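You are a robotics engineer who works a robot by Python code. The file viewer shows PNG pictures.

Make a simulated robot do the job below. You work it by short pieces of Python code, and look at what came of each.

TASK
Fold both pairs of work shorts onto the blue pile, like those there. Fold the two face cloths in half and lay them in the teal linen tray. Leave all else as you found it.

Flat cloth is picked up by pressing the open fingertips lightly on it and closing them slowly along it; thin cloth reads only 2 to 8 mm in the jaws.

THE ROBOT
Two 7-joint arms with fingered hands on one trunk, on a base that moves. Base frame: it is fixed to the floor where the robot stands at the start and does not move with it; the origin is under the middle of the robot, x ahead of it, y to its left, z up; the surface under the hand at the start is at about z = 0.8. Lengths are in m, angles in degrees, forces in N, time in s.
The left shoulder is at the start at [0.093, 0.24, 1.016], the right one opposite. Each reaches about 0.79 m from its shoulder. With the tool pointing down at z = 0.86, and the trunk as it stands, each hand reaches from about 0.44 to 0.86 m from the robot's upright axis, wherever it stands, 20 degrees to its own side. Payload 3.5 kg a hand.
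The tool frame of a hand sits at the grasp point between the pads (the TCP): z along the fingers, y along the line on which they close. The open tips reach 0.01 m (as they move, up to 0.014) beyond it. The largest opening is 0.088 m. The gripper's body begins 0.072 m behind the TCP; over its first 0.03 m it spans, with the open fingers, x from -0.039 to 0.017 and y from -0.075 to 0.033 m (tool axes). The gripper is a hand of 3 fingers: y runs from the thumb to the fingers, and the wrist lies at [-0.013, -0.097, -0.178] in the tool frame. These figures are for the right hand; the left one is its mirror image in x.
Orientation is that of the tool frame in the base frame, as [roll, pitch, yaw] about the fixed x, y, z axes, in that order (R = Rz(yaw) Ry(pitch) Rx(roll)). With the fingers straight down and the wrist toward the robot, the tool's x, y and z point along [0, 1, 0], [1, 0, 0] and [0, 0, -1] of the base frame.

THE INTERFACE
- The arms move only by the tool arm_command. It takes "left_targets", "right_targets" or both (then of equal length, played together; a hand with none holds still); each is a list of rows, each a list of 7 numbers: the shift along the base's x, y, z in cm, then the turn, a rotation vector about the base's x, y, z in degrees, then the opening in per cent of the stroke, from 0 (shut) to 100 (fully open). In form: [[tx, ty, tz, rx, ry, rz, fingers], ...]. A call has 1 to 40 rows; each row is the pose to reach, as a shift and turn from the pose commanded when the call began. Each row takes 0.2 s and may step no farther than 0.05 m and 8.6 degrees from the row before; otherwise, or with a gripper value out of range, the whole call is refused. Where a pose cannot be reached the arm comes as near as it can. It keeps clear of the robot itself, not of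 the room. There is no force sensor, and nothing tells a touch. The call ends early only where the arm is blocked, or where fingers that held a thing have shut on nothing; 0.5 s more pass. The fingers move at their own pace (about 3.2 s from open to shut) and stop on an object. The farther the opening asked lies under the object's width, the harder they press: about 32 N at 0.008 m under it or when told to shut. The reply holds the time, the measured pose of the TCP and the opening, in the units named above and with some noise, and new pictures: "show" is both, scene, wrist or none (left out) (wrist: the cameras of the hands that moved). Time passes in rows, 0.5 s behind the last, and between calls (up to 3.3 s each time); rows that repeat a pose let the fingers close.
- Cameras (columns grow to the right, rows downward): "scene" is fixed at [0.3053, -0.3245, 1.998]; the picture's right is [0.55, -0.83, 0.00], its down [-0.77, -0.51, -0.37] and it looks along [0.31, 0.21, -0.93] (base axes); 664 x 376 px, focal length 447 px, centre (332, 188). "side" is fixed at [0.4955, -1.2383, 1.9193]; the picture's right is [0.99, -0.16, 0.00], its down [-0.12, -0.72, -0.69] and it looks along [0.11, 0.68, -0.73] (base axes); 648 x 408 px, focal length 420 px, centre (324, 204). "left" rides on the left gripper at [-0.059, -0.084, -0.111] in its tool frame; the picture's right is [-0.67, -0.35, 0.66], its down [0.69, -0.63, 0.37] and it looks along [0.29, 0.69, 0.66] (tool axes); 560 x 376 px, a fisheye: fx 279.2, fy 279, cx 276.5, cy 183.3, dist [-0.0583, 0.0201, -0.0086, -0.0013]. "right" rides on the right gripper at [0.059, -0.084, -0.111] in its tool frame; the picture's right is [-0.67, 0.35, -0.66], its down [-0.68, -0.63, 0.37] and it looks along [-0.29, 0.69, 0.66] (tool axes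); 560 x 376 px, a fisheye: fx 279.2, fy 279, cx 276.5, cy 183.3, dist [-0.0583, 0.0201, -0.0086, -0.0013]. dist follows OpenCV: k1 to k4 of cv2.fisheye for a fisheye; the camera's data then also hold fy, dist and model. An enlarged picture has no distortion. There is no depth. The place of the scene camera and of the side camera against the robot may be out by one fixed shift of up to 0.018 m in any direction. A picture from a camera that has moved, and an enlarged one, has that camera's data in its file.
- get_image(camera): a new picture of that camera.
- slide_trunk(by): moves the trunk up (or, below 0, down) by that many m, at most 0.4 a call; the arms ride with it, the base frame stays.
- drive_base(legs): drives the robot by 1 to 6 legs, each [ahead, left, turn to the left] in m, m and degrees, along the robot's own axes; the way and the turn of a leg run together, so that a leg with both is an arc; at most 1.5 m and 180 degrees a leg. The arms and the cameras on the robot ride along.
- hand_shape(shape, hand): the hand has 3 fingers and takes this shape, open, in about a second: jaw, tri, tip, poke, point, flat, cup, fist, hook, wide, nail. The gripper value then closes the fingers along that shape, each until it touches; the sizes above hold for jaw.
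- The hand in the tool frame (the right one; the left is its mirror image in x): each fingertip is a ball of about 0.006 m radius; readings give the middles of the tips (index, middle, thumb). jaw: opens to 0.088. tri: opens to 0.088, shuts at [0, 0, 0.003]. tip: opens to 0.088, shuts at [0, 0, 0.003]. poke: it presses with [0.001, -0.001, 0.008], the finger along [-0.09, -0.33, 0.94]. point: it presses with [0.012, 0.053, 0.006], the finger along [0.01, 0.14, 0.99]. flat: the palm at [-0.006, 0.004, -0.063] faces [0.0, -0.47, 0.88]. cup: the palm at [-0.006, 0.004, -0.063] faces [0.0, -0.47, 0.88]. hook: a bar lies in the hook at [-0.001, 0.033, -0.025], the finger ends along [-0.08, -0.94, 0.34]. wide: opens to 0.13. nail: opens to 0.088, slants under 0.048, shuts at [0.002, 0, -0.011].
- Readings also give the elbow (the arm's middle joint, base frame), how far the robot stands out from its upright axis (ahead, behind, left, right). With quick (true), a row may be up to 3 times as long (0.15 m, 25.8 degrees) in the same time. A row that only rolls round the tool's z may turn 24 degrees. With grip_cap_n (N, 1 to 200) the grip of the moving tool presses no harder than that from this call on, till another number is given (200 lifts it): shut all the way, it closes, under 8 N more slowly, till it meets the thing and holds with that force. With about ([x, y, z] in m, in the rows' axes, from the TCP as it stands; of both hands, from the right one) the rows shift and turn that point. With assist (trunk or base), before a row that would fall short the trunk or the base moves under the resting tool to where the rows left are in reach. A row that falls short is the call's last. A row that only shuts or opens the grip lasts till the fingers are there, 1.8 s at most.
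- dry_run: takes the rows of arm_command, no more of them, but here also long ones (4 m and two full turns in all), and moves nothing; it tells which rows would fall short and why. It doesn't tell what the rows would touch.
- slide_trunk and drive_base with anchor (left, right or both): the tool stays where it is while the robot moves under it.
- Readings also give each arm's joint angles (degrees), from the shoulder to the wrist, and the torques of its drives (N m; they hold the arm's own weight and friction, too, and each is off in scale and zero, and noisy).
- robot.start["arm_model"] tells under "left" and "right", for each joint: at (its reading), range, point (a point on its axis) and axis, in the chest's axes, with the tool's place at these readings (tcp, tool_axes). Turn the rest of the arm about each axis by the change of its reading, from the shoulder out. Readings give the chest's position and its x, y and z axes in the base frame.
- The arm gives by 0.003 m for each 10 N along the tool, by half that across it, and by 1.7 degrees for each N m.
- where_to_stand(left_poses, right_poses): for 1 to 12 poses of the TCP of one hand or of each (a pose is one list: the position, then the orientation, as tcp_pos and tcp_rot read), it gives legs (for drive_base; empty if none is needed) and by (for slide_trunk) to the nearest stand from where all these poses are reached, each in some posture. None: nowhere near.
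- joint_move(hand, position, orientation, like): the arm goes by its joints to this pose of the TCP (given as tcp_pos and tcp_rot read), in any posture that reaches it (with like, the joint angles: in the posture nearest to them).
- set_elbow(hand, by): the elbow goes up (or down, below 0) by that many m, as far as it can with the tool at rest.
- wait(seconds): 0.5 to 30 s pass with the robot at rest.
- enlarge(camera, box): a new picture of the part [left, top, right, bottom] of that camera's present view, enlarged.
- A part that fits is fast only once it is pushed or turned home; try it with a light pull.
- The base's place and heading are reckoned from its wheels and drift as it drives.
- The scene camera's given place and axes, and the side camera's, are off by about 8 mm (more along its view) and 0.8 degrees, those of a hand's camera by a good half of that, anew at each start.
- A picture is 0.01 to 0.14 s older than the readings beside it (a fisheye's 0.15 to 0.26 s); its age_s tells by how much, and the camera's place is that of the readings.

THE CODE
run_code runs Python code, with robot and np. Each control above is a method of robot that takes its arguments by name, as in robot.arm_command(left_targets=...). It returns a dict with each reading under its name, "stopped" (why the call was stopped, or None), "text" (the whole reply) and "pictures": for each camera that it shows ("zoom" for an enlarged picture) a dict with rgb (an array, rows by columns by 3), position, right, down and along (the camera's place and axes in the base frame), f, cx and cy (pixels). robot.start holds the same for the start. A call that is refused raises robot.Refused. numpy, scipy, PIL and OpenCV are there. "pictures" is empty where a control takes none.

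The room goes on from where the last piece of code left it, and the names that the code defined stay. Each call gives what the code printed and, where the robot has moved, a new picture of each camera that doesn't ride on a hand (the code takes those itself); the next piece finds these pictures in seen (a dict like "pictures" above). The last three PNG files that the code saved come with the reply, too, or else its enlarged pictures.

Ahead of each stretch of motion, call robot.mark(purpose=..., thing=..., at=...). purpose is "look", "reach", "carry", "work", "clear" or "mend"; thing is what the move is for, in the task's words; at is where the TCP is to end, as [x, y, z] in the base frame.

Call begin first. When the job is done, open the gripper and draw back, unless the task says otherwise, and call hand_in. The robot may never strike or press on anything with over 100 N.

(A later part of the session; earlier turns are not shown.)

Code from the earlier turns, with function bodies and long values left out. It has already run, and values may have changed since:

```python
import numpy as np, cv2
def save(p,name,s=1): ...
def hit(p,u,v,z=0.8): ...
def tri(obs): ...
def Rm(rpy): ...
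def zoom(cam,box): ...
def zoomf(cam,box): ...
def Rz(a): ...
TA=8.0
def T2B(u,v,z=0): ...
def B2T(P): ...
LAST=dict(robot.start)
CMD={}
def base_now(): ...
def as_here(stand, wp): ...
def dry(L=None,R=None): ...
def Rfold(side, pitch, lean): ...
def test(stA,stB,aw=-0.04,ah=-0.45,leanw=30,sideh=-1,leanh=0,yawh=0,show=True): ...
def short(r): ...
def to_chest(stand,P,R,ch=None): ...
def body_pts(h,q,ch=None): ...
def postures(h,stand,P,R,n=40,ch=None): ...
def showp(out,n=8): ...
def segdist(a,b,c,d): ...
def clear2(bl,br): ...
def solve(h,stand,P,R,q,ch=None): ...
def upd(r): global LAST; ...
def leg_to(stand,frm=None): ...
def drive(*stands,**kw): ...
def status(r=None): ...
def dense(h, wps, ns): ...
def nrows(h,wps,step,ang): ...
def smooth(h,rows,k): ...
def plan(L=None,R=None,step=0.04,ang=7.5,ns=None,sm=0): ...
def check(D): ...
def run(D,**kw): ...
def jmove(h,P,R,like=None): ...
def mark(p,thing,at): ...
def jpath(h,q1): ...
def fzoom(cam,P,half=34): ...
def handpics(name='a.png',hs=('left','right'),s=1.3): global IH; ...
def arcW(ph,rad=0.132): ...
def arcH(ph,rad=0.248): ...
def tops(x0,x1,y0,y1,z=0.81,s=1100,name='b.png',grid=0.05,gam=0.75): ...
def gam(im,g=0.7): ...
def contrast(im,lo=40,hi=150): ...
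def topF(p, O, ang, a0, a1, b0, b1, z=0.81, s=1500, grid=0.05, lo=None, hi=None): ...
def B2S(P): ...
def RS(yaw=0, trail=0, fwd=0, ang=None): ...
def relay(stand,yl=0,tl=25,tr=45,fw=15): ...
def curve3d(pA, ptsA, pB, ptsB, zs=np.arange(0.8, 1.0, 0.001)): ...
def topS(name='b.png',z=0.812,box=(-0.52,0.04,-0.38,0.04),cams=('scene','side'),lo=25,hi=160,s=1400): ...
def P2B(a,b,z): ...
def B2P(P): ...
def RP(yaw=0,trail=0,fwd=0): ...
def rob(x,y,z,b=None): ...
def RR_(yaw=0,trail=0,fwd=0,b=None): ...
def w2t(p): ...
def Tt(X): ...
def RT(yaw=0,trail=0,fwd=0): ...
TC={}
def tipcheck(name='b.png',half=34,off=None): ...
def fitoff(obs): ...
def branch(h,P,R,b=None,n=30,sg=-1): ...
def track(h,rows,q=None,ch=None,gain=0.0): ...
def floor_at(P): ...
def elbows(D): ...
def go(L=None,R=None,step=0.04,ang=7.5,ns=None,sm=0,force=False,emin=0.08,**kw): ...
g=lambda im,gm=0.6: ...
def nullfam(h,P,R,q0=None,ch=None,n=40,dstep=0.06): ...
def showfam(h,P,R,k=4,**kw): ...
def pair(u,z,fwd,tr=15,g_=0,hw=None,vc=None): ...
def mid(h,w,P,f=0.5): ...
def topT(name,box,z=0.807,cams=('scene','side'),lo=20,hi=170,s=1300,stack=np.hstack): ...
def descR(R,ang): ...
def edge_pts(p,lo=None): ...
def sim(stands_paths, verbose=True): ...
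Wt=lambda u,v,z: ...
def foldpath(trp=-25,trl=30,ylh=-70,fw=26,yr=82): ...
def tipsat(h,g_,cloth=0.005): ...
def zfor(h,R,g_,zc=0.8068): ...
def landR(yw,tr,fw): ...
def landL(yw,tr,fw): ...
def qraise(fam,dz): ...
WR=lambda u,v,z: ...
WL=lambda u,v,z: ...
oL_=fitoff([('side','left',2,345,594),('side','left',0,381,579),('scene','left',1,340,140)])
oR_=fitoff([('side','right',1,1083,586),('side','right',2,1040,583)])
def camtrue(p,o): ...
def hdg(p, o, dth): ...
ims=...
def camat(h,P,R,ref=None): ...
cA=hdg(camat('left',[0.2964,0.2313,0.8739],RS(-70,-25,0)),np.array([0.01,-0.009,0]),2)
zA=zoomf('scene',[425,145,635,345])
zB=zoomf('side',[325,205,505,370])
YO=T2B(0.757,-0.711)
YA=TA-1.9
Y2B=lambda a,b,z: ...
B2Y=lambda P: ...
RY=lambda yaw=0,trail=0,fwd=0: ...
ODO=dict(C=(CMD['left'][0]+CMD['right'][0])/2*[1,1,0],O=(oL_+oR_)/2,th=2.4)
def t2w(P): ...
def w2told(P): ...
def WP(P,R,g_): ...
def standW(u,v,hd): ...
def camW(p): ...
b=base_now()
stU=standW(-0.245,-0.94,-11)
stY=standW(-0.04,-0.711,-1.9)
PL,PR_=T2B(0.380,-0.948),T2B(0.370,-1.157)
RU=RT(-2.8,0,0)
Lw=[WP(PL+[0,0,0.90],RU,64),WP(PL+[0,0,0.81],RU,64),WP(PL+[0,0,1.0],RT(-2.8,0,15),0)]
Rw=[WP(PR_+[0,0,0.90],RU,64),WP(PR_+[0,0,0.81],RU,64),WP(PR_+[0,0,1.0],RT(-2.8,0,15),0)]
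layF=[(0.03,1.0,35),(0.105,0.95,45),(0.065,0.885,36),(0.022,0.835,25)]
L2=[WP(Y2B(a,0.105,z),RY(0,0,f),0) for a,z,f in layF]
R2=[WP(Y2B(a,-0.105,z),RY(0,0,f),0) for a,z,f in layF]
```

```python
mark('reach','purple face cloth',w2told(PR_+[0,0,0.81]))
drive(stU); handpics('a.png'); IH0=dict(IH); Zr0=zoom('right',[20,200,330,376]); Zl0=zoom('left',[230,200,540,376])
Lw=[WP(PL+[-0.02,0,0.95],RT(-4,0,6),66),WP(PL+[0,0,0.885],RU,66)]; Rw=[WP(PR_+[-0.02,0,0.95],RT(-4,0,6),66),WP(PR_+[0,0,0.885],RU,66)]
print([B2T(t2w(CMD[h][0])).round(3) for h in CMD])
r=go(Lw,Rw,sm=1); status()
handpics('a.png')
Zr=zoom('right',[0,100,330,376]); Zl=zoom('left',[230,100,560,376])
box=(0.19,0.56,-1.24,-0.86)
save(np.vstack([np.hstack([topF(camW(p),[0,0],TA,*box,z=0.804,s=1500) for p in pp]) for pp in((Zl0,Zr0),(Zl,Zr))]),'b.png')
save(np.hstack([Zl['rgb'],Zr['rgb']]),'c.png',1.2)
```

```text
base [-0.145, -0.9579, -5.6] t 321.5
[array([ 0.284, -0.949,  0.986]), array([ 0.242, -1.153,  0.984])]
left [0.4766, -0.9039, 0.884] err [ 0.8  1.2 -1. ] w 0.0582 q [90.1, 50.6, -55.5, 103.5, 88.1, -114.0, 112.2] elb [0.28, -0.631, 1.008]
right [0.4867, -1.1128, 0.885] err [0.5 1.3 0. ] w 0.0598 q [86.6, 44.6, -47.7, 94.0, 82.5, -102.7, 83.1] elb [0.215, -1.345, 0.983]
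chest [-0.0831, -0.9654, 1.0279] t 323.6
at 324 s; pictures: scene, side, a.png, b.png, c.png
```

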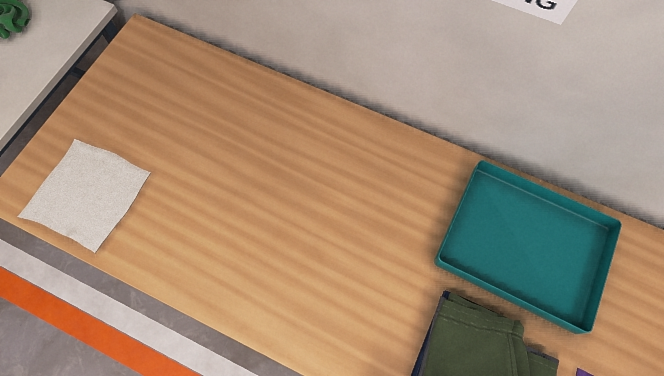

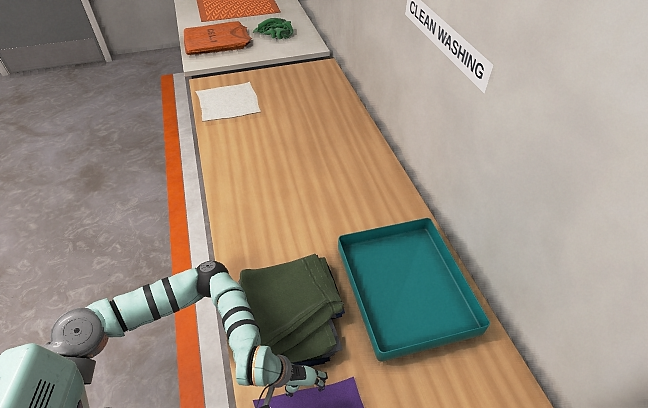

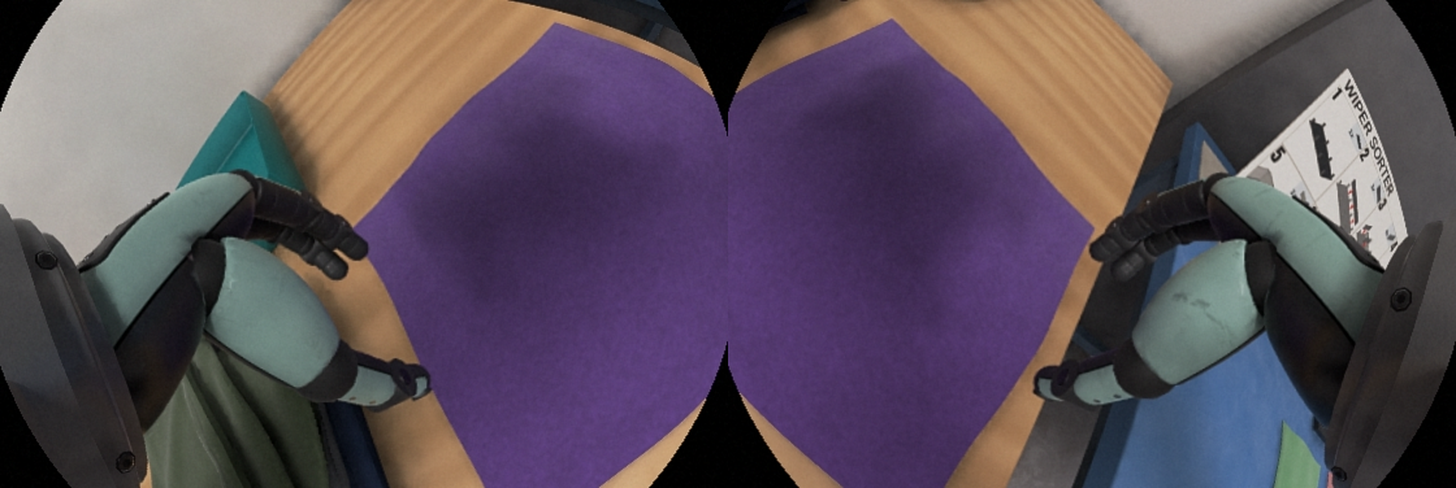

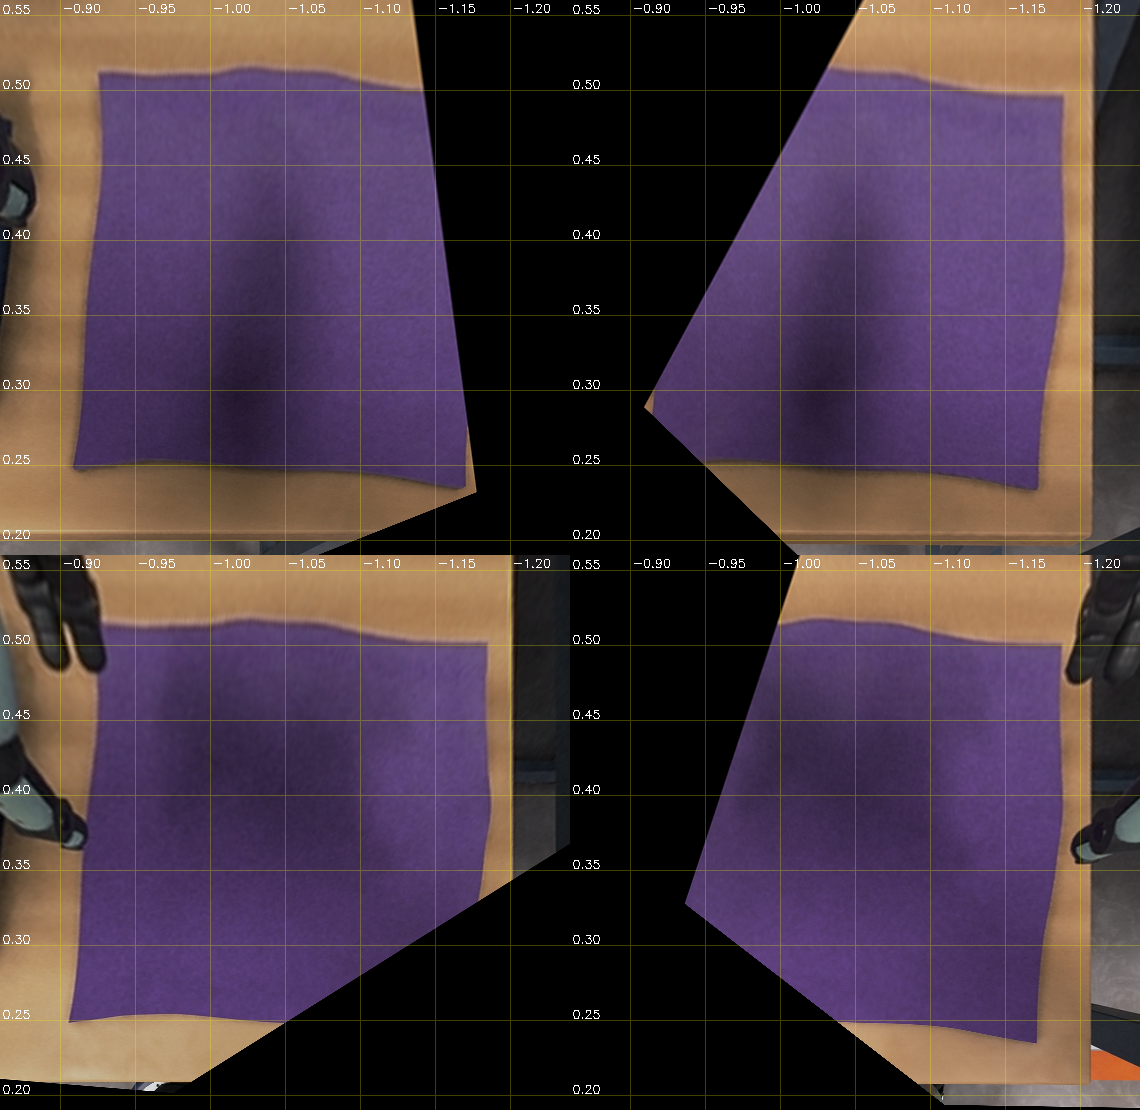

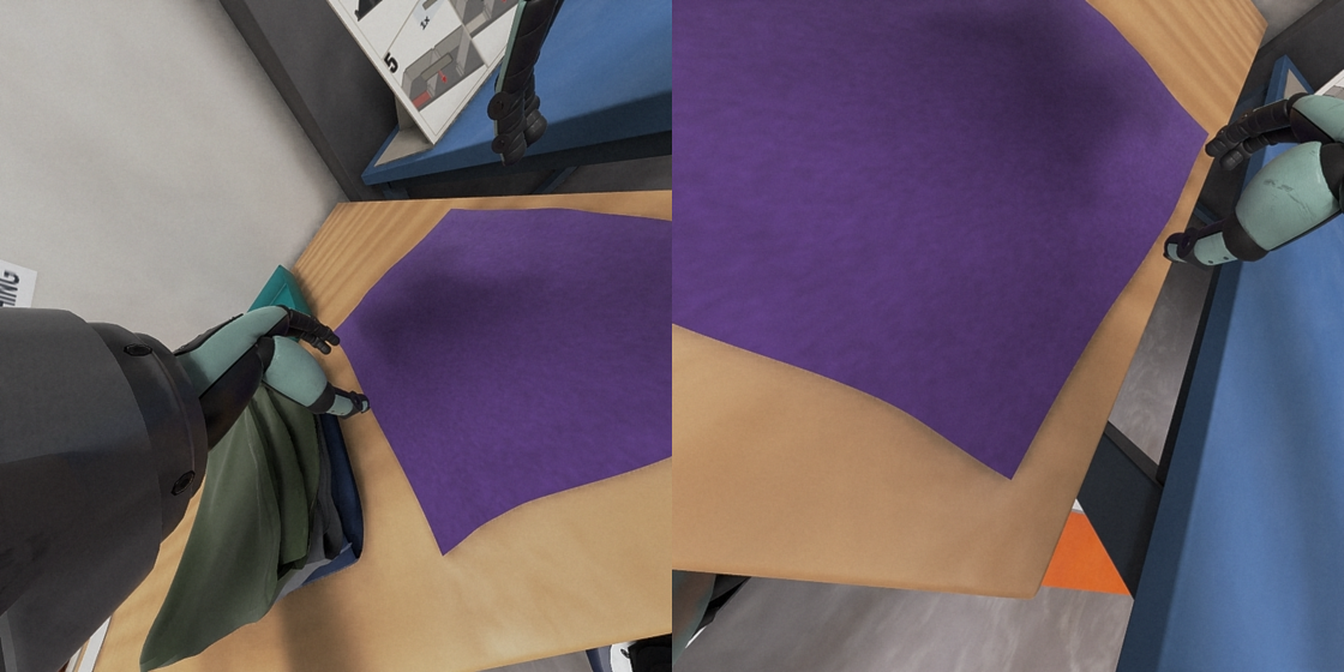

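```python
PL,PR_=T2B(0.3835,-0.948),T2B(0.3692,-1.153); RU=RT(-3.5,0,0)
def pinchpath(P,R,z=0.8108,g0=62): return [WP(P+[0,0,0.83],R,g0),WP(P+[0,0,z],R,g0),WP(P+[0,0,z],R,0),WP(P+[0,0,z],R,0)]
DD=plan(pinchpath(PL,RU),pinchpath(PR_,RU),ns=[2,2,12,1]); print(check(DD),elbows(DD))
r=run({h:DD[h][:4] for h in DD}); status()
if max(LAST[h+'_tcp_pos'][2] for h in CMD)<0.8165:
    r=run({h:DD[h][4:] for h in DD},grip_cap_n=22); status()
handpics('a.png')
zs=zoomf('side',[235,330,385,408]); save(zs['rgb'],'b.png',1.6)
```

```text
OK {'left': (np.float64(0.162), np.float64(0.094), [81.0, 48.0, -57.0, 101.0, 75.0, -105.0, 107.0]), 'right': (np.float64(0.939), np.float64(0.189), [79.0, 42.0, -51.0, 93.0, 71.0, -95.0, 82.0])}
left [0.4796, -0.9037, 0.8119] err [0.3 1.1 1.1] w 0.0547 q [81.2, 47.8, -56.5, 102.3, 75.5, -106.3, 107.8] elb [0.271, -0.629, 0.961]
right [0.4853, -1.1089, 0.8127] err [0.3 1.3 1.9] w 0.0563 q [79.4, 42.1, -50.4, 93.7, 71.9, -95.3, 82.0] elb [0.205, -1.343, 0.942]
chest [-0.0839, -0.9655, 1.0278] t 324.8
left [0.4796, -0.904, 0.8114] err [0.3 0.8 0.6] w 0.008 q [81.2, 47.8, -56.5, 102.3, 75.6, -106.3, 107.8] elb [0.272, -0.629, 0.96]
right [0.485, -1.1094, 0.8116] err [-0.   0.8  0.8] w 0.009 q [79.3, 42.1, -50.4, 93.8, 71.9, -95.4, 82.1] elb [0.205, -1.344, 0.942]
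chest [-0.0835, -0.9657, 1.0276] t 331.8
at 332 s; pictures: scene, side, a.png, b.png
```

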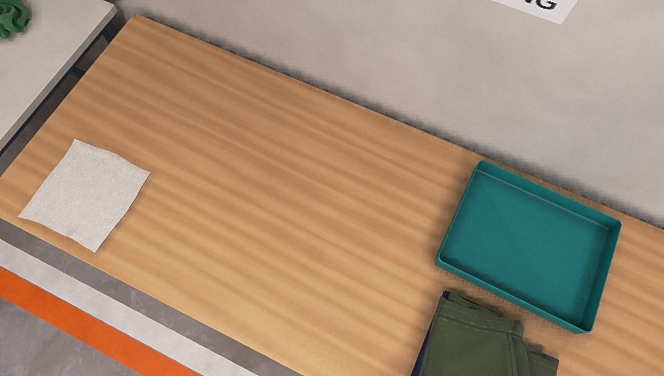

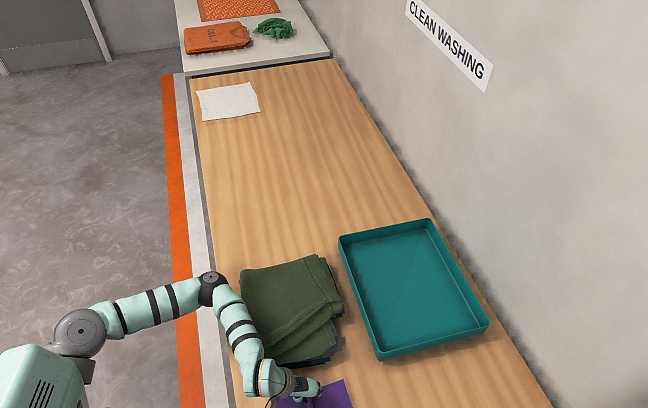

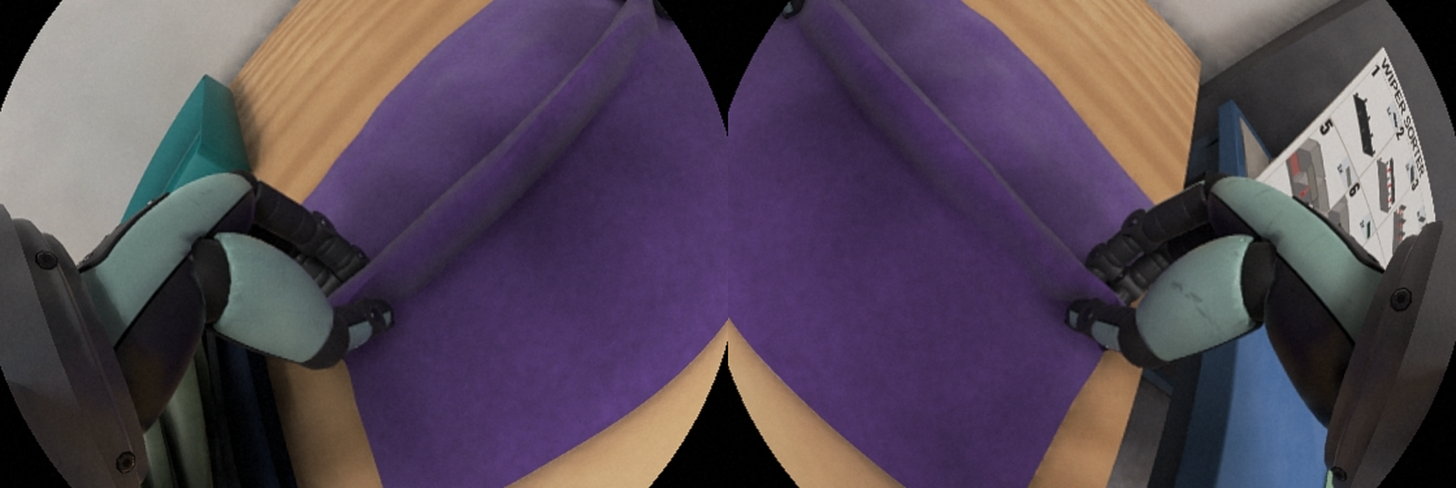

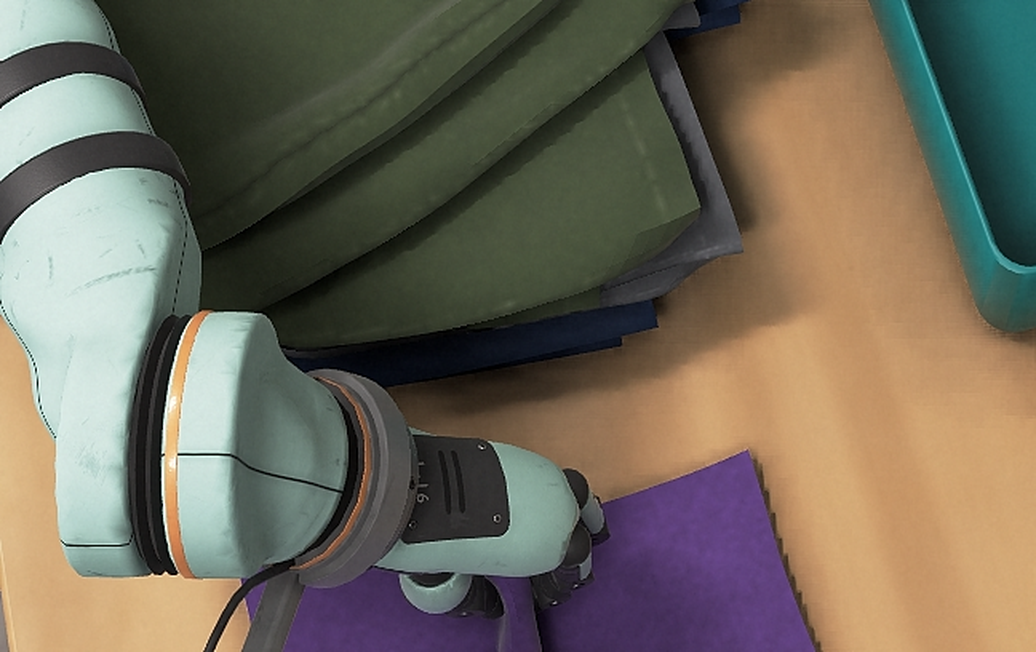

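```python
Zr=zoom('right',[0,100,330,376]); Zl=zoom('left',[230,100,560,376])
save(np.hstack([topF(camW(p),[0,0],TA,*box,z=0.804,s=1700) for p in (Zl,Zr)]),'b.png')
hw2=np.linalg.norm(CMD['left'][0]-CMD['right'][0])/2
Lw=[(CMD['left'][0]+[0,0,0.14],CMD['left'][1],0),(rob(0.69,hw2,1.07),RR_(0,0,25),0)]
Rw=[(CMD['right'][0]+[0,0,0.14],CMD['right'][1],0),(rob(0.69,-hw2,1.07),RR_(0,0,25),0)]
DD=plan(Lw,Rw,ns=[6,5],sm=2); print(hw2,check(DD),elbows(DD))
```

```text
0.10274907542163088 OK {'left': (np.float64(0.171), np.float64(0.117), [101.0, 48.0, -45.0, 92.0, 71.0, -102.0, 88.0]), 'right': (np.float64(0.951), np.float64(0.212), [101.0, 46.0, -44.0, 91.0, 70.0, -104.0, 88.0])}
at 332 s; pictures: scene, side, b.png
```

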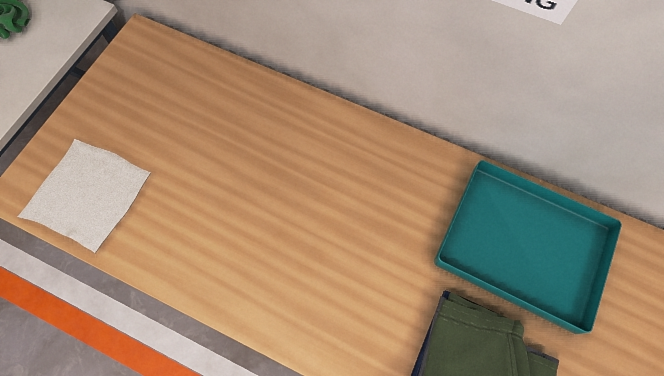

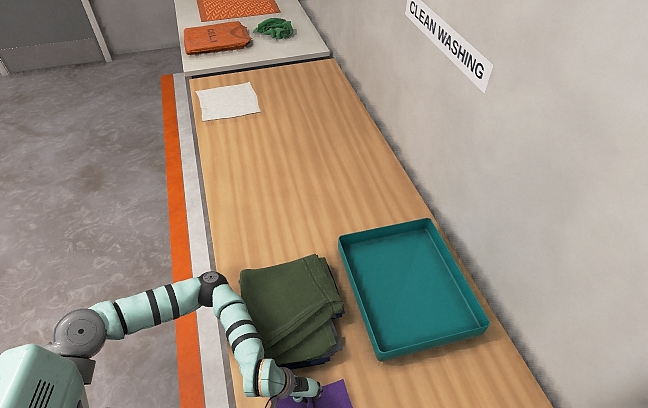

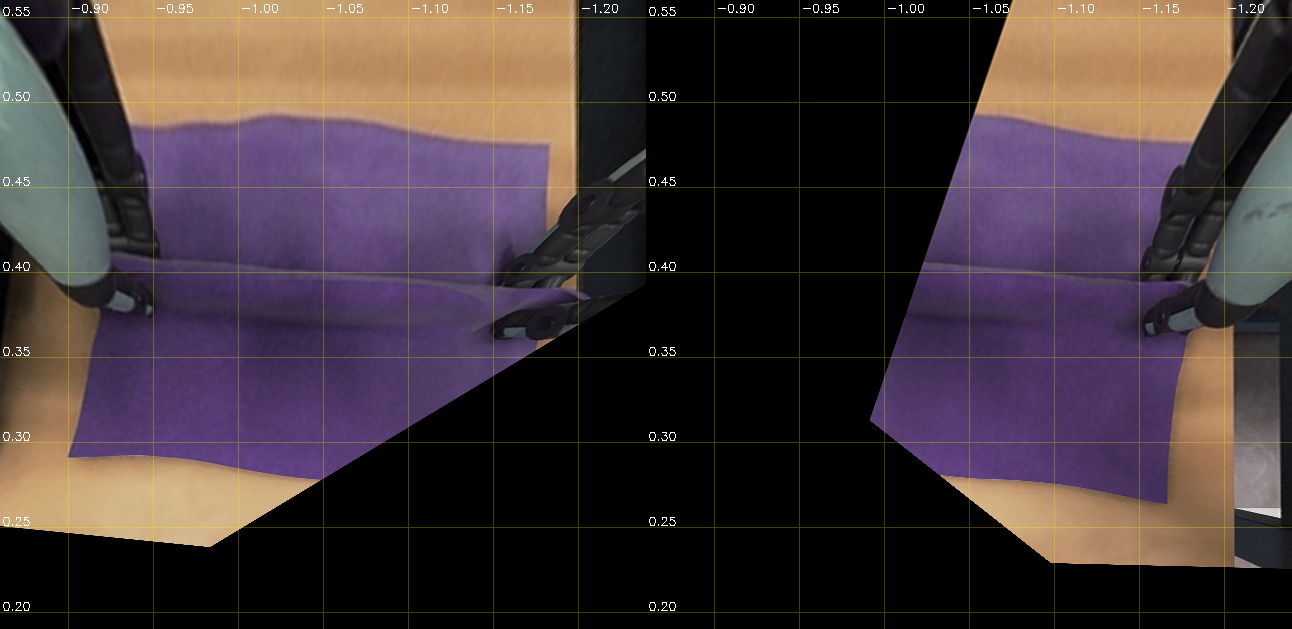

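```python
mark('carry','purple face cloth into the teal tray',w2told(Y2B(0,0,0.83)))
r=run(DD); status(); handpics('a.png')
Zr=zoom('right',[0,100,400,376]); Zl=zoom('left',[160,100,560,376]); save(np.hstack([Zl['rgb'],Zr['rgb']]),'c.png',1.2)
```

```text
left [0.5516, -0.9217, 1.0688] err [-0.1  1.1 -1.2] w 0.007 q [101.6, 48.8, -46.0, 93.4, 71.4, -102.7, 88.7] elb [0.287, -0.655, 1.063]
right [0.5314, -1.126, 1.0705] err [-0.3  1.3  0.5] w 0.007 q [101.0, 46.5, -43.7, 92.4, 70.9, -104.9, 88.5] elb [0.224, -1.334, 1.057]
chest [-0.0827, -0.9655, 1.0274] t 335.5
at 336 s; pictures: scene, side, a.png, c.png
```

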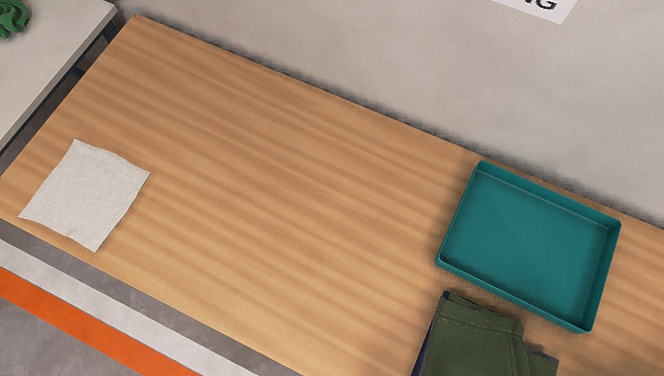

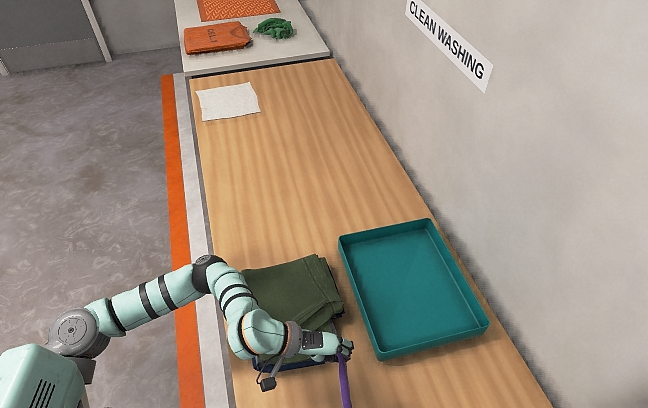

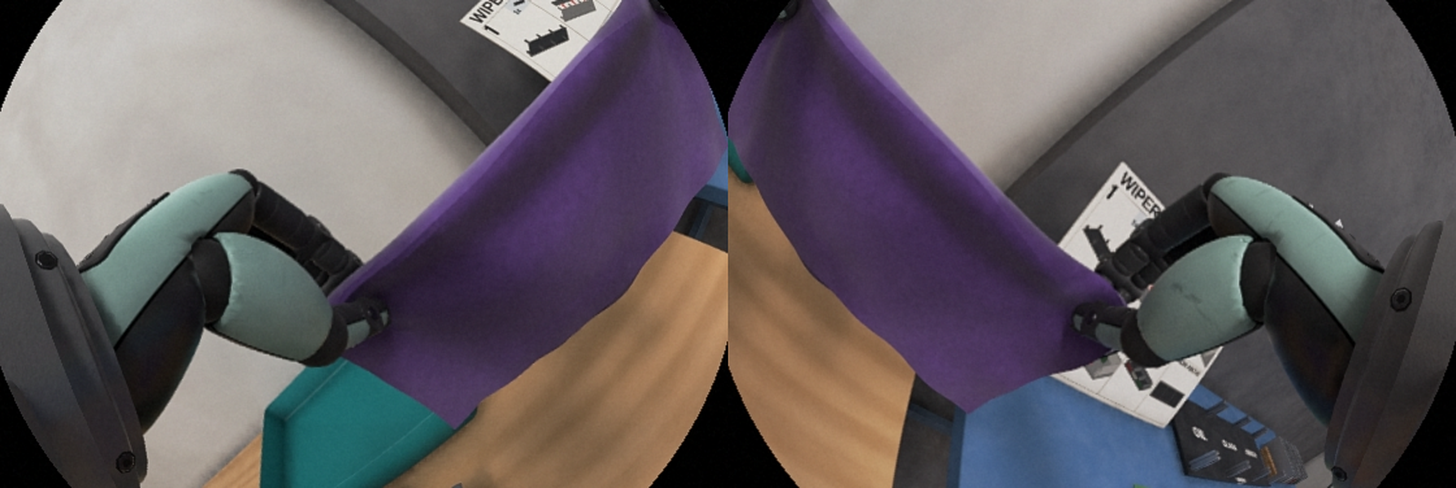

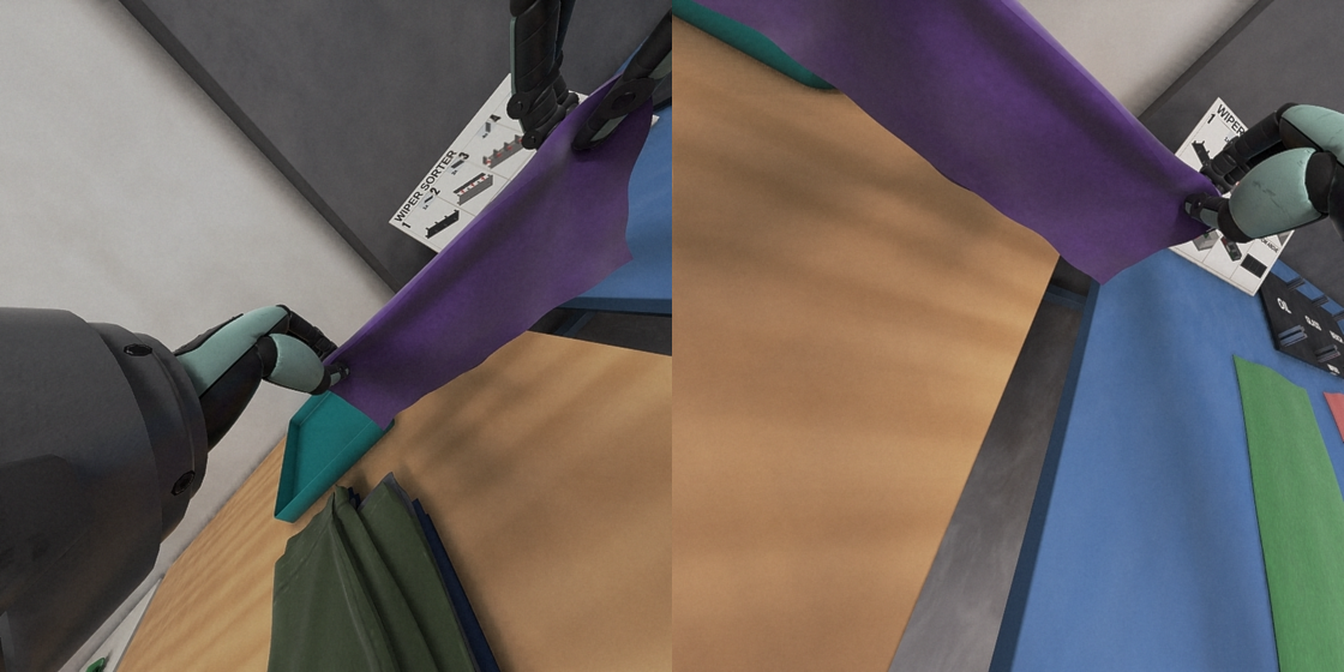

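```python
stY=standW(-0.05,-0.69,-1.9)
r=drive(stY); status(); OFF=(CMD['left'][0]+CMD['right'][0])/2-t2w((CMD['left'][0]+CMD['right'][0])/2); OFF[2]=0; print(OFF)
tipcheck('b.png'); handpics('a.png')
zs=zoomf('side',[290,170,510,380]); save(g(zs['rgb']),'c.png',1.8)
```

```text
base [0.0193, -0.6963, 3.8] t 339.0
left [0.7015, -0.5461, 1.0694] err [0. 0. 0.] w 0.0045 q [101.6, 48.9, -45.9, 93.4, 71.4, -102.8, 88.7] elb [0.397, -0.326, 1.063]
right [0.7151, -0.7506, 1.0706] err [0. 0. 0.] w 0.007 q [100.9, 46.5, -43.8, 92.6, 70.6, -104.8, 88.4] elb [0.446, -1.006, 1.057]
chest [0.0831, -0.6929, 1.0275] t 339.0
[-0.0215 -0.0287  0.    ]
at 340 s; pictures: scene, side, b.png, a.png, c.png
```

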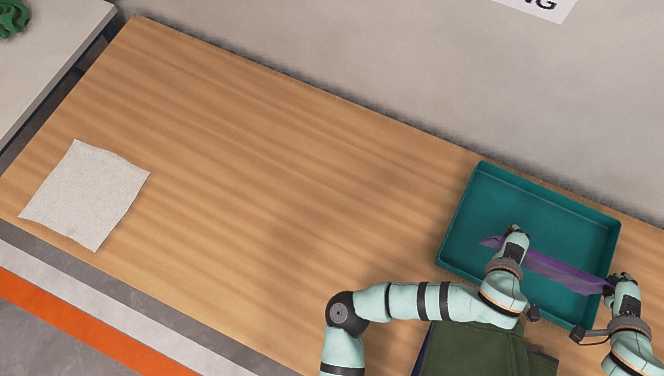

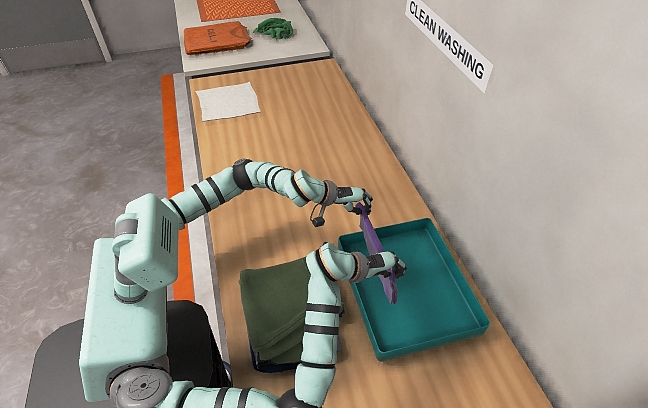

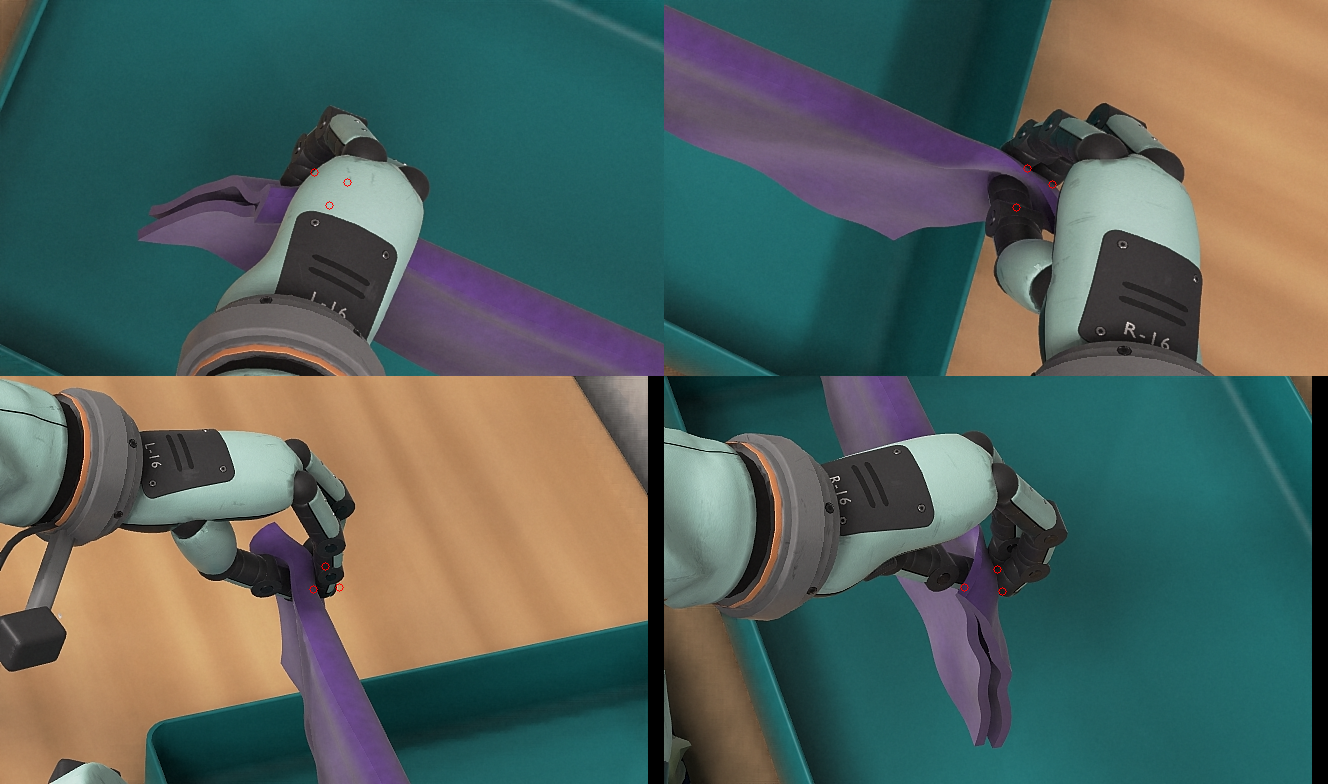

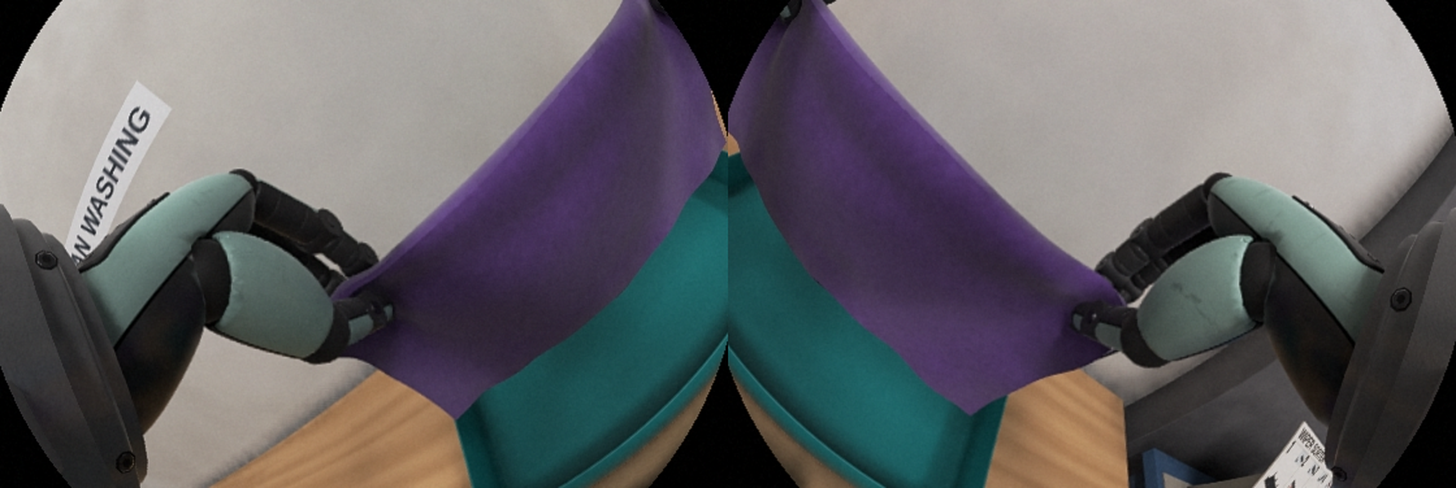

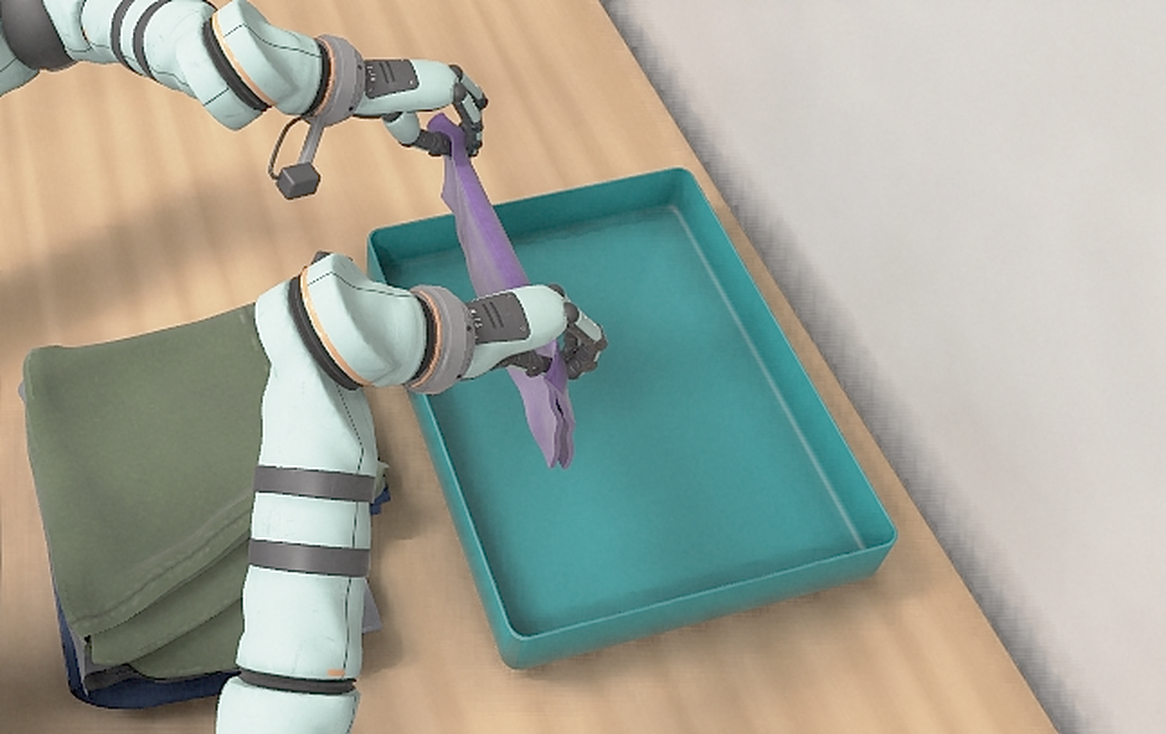

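```python
oL_=fitoff([('side','left',0,327,587),('scene','left',1,298,173)])
oR_=fitoff([('side','right',1,1011,585),('scene','right',2,1003,190),('scene','right',0,1020,150)])
def setodo(oL,oR):
    pl,pr=CMD['left'][0],CMD['right'][0]; d0=(pl-pr)[:2]; d1=((pl-oL)-(pr-oR))[:2]
    th=np.degrees(np.arctan2(d1[1],d1[0])-np.arctan2(d0[1],d0[0])); print('heading by hands',th)
    ODO.update(C=(pl+pr)/2*[1,1,0],O=(oL+oR)/2); return th
th=setodo(oL_,oR_)
for h,o in(('left',oL_),('right',oR_)): print(h,B2Y(CMD[h][0]-o).round(4))
X,e=tri([(TC['scene','right'][0],894-664,239),(TC['side','right'][0],978-664,744-376)]); print('right corner',B2Y(X).round(4),np.round(e,4))
X,e=tri([(TC['scene','left'][0],138,240),(TC['side','left'][0],282,663-376)]); print('left corner',B2Y(X).round(4),np.round(e,4))
b=base_now(); print('true base',B2T(t2w([b[0],b[1],0])))
# tray as the hand cameras see it
Zr=zoom('right',[0,100,400,376]); Zl=zoom('left',[160,100,560,376])
save(np.hstack([topF(camW(p),YO,YA,-0.22,0.1,-0.25,0.25,z=0.859,s=1300) for p in (Zl,Zr)]),'a.png')
```

```text
[-0.0171 -0.0326] [ 1. -5.  2.  3.]
[-0.0259 -0.0333] [-1. -5.  5. -0. -1.  1.]
heading by hands 2.4670495593780286
left [-0.1202  0.0986  1.0694]
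right [-0.1196 -0.1065  1.0706]
right corner [-0.1148 -0.1241  0.959 ] [0.0027 0.0027]
left corner [-0.1184  0.1335  0.9659] [0.0066 0.0066]
true base [-0.0533 -0.6914  0.    ]
at 340 s; pictures: a.png
```

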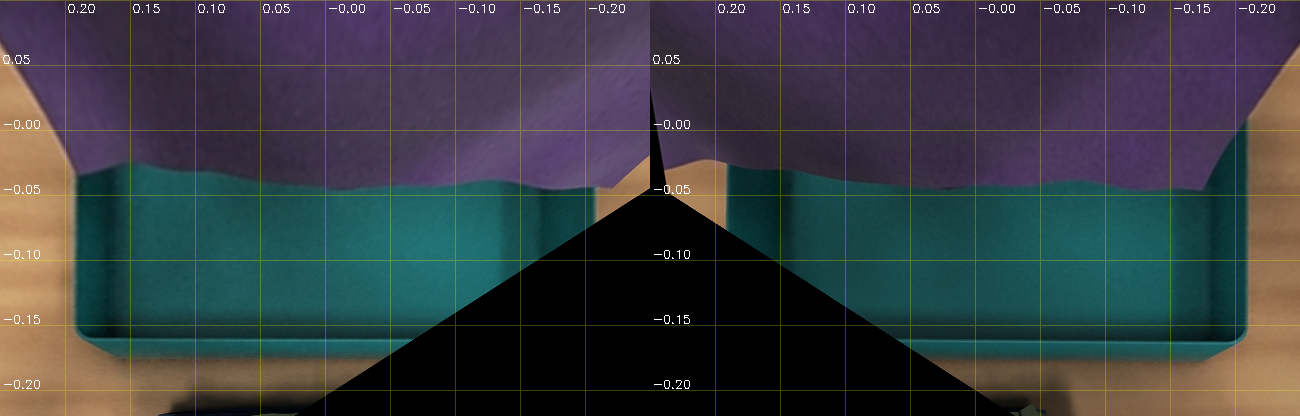

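```python
ODO['th']=2.45
layN=[(-0.131,0.968,16),(-0.146,0.922,10),(-0.116,0.886,6),(-0.075,0.852,3),(-0.040,0.830,0)]
Lw=[WP(Y2B(a,hw2,z),RY(0,0,f),0) for a,z,f in layN]; Rw=[WP(Y2B(a,-hw2,z),RY(0,0,f),0) for a,z,f in layN]
DD=plan(Lw,Rw,ns=[4,3,3,3,3]); print(check(DD),elbows(DD)); print([B2T(x[1]).round(2).tolist() for h in DD for x in track(h,DD[h])[::5]])
assert check(DD)=='OK'
mark('carry','purple face cloth into the teal tray',Rw[-1][0])
r=run(DD); status(); handpics('a.png')
topT('b.png',(0.55,0.98,-0.97,-0.46),z=0.812,s=1300,lo=0,hi=200)
zs=zoomf('side',[325,205,505,370]); save(g(zs['rgb']),'c.png',1.8)
```

```text
OK {'left': (np.float64(0.181), np.float64(0.113), [94.0, 29.0, -52.0, 47.0, 70.0, -78.0, 59.0]), 'right': (np.float64(0.176), np.float64(0.113), [94.0, 26.0, -51.0, 45.0, 68.0, -78.0, 60.0])}
[[0.35, -0.38, 1.05], [0.34, -0.36, 1.01], [0.35, -0.39, 0.99], [0.36, -0.47, 0.99], [0.3, -1.06, 1.04], [0.3, -1.07, 1.0], [0.31, -1.04, 0.98], [0.33, -0.97, 0.99]]
left [0.7824, -0.5364, 0.8306] err [1.2 0.4 0.6] w 0.0038 q [93.4, 29.3, -50.8, 48.4, 69.9, -79.1, 59.7] elb [0.421, -0.407, 0.987]
right [0.795, -0.7411, 0.8297] err [ 0.7  0.8 -0.3] w 0.0067 q [93.7, 26.6, -49.4, 46.9, 67.6, -79.9, 60.7] elb [0.455, -0.919, 0.984]
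chest [0.0837, -0.6928, 1.0274] t 344.4
at 344 s; pictures: scene, side, a.png, b.png, c.png
```

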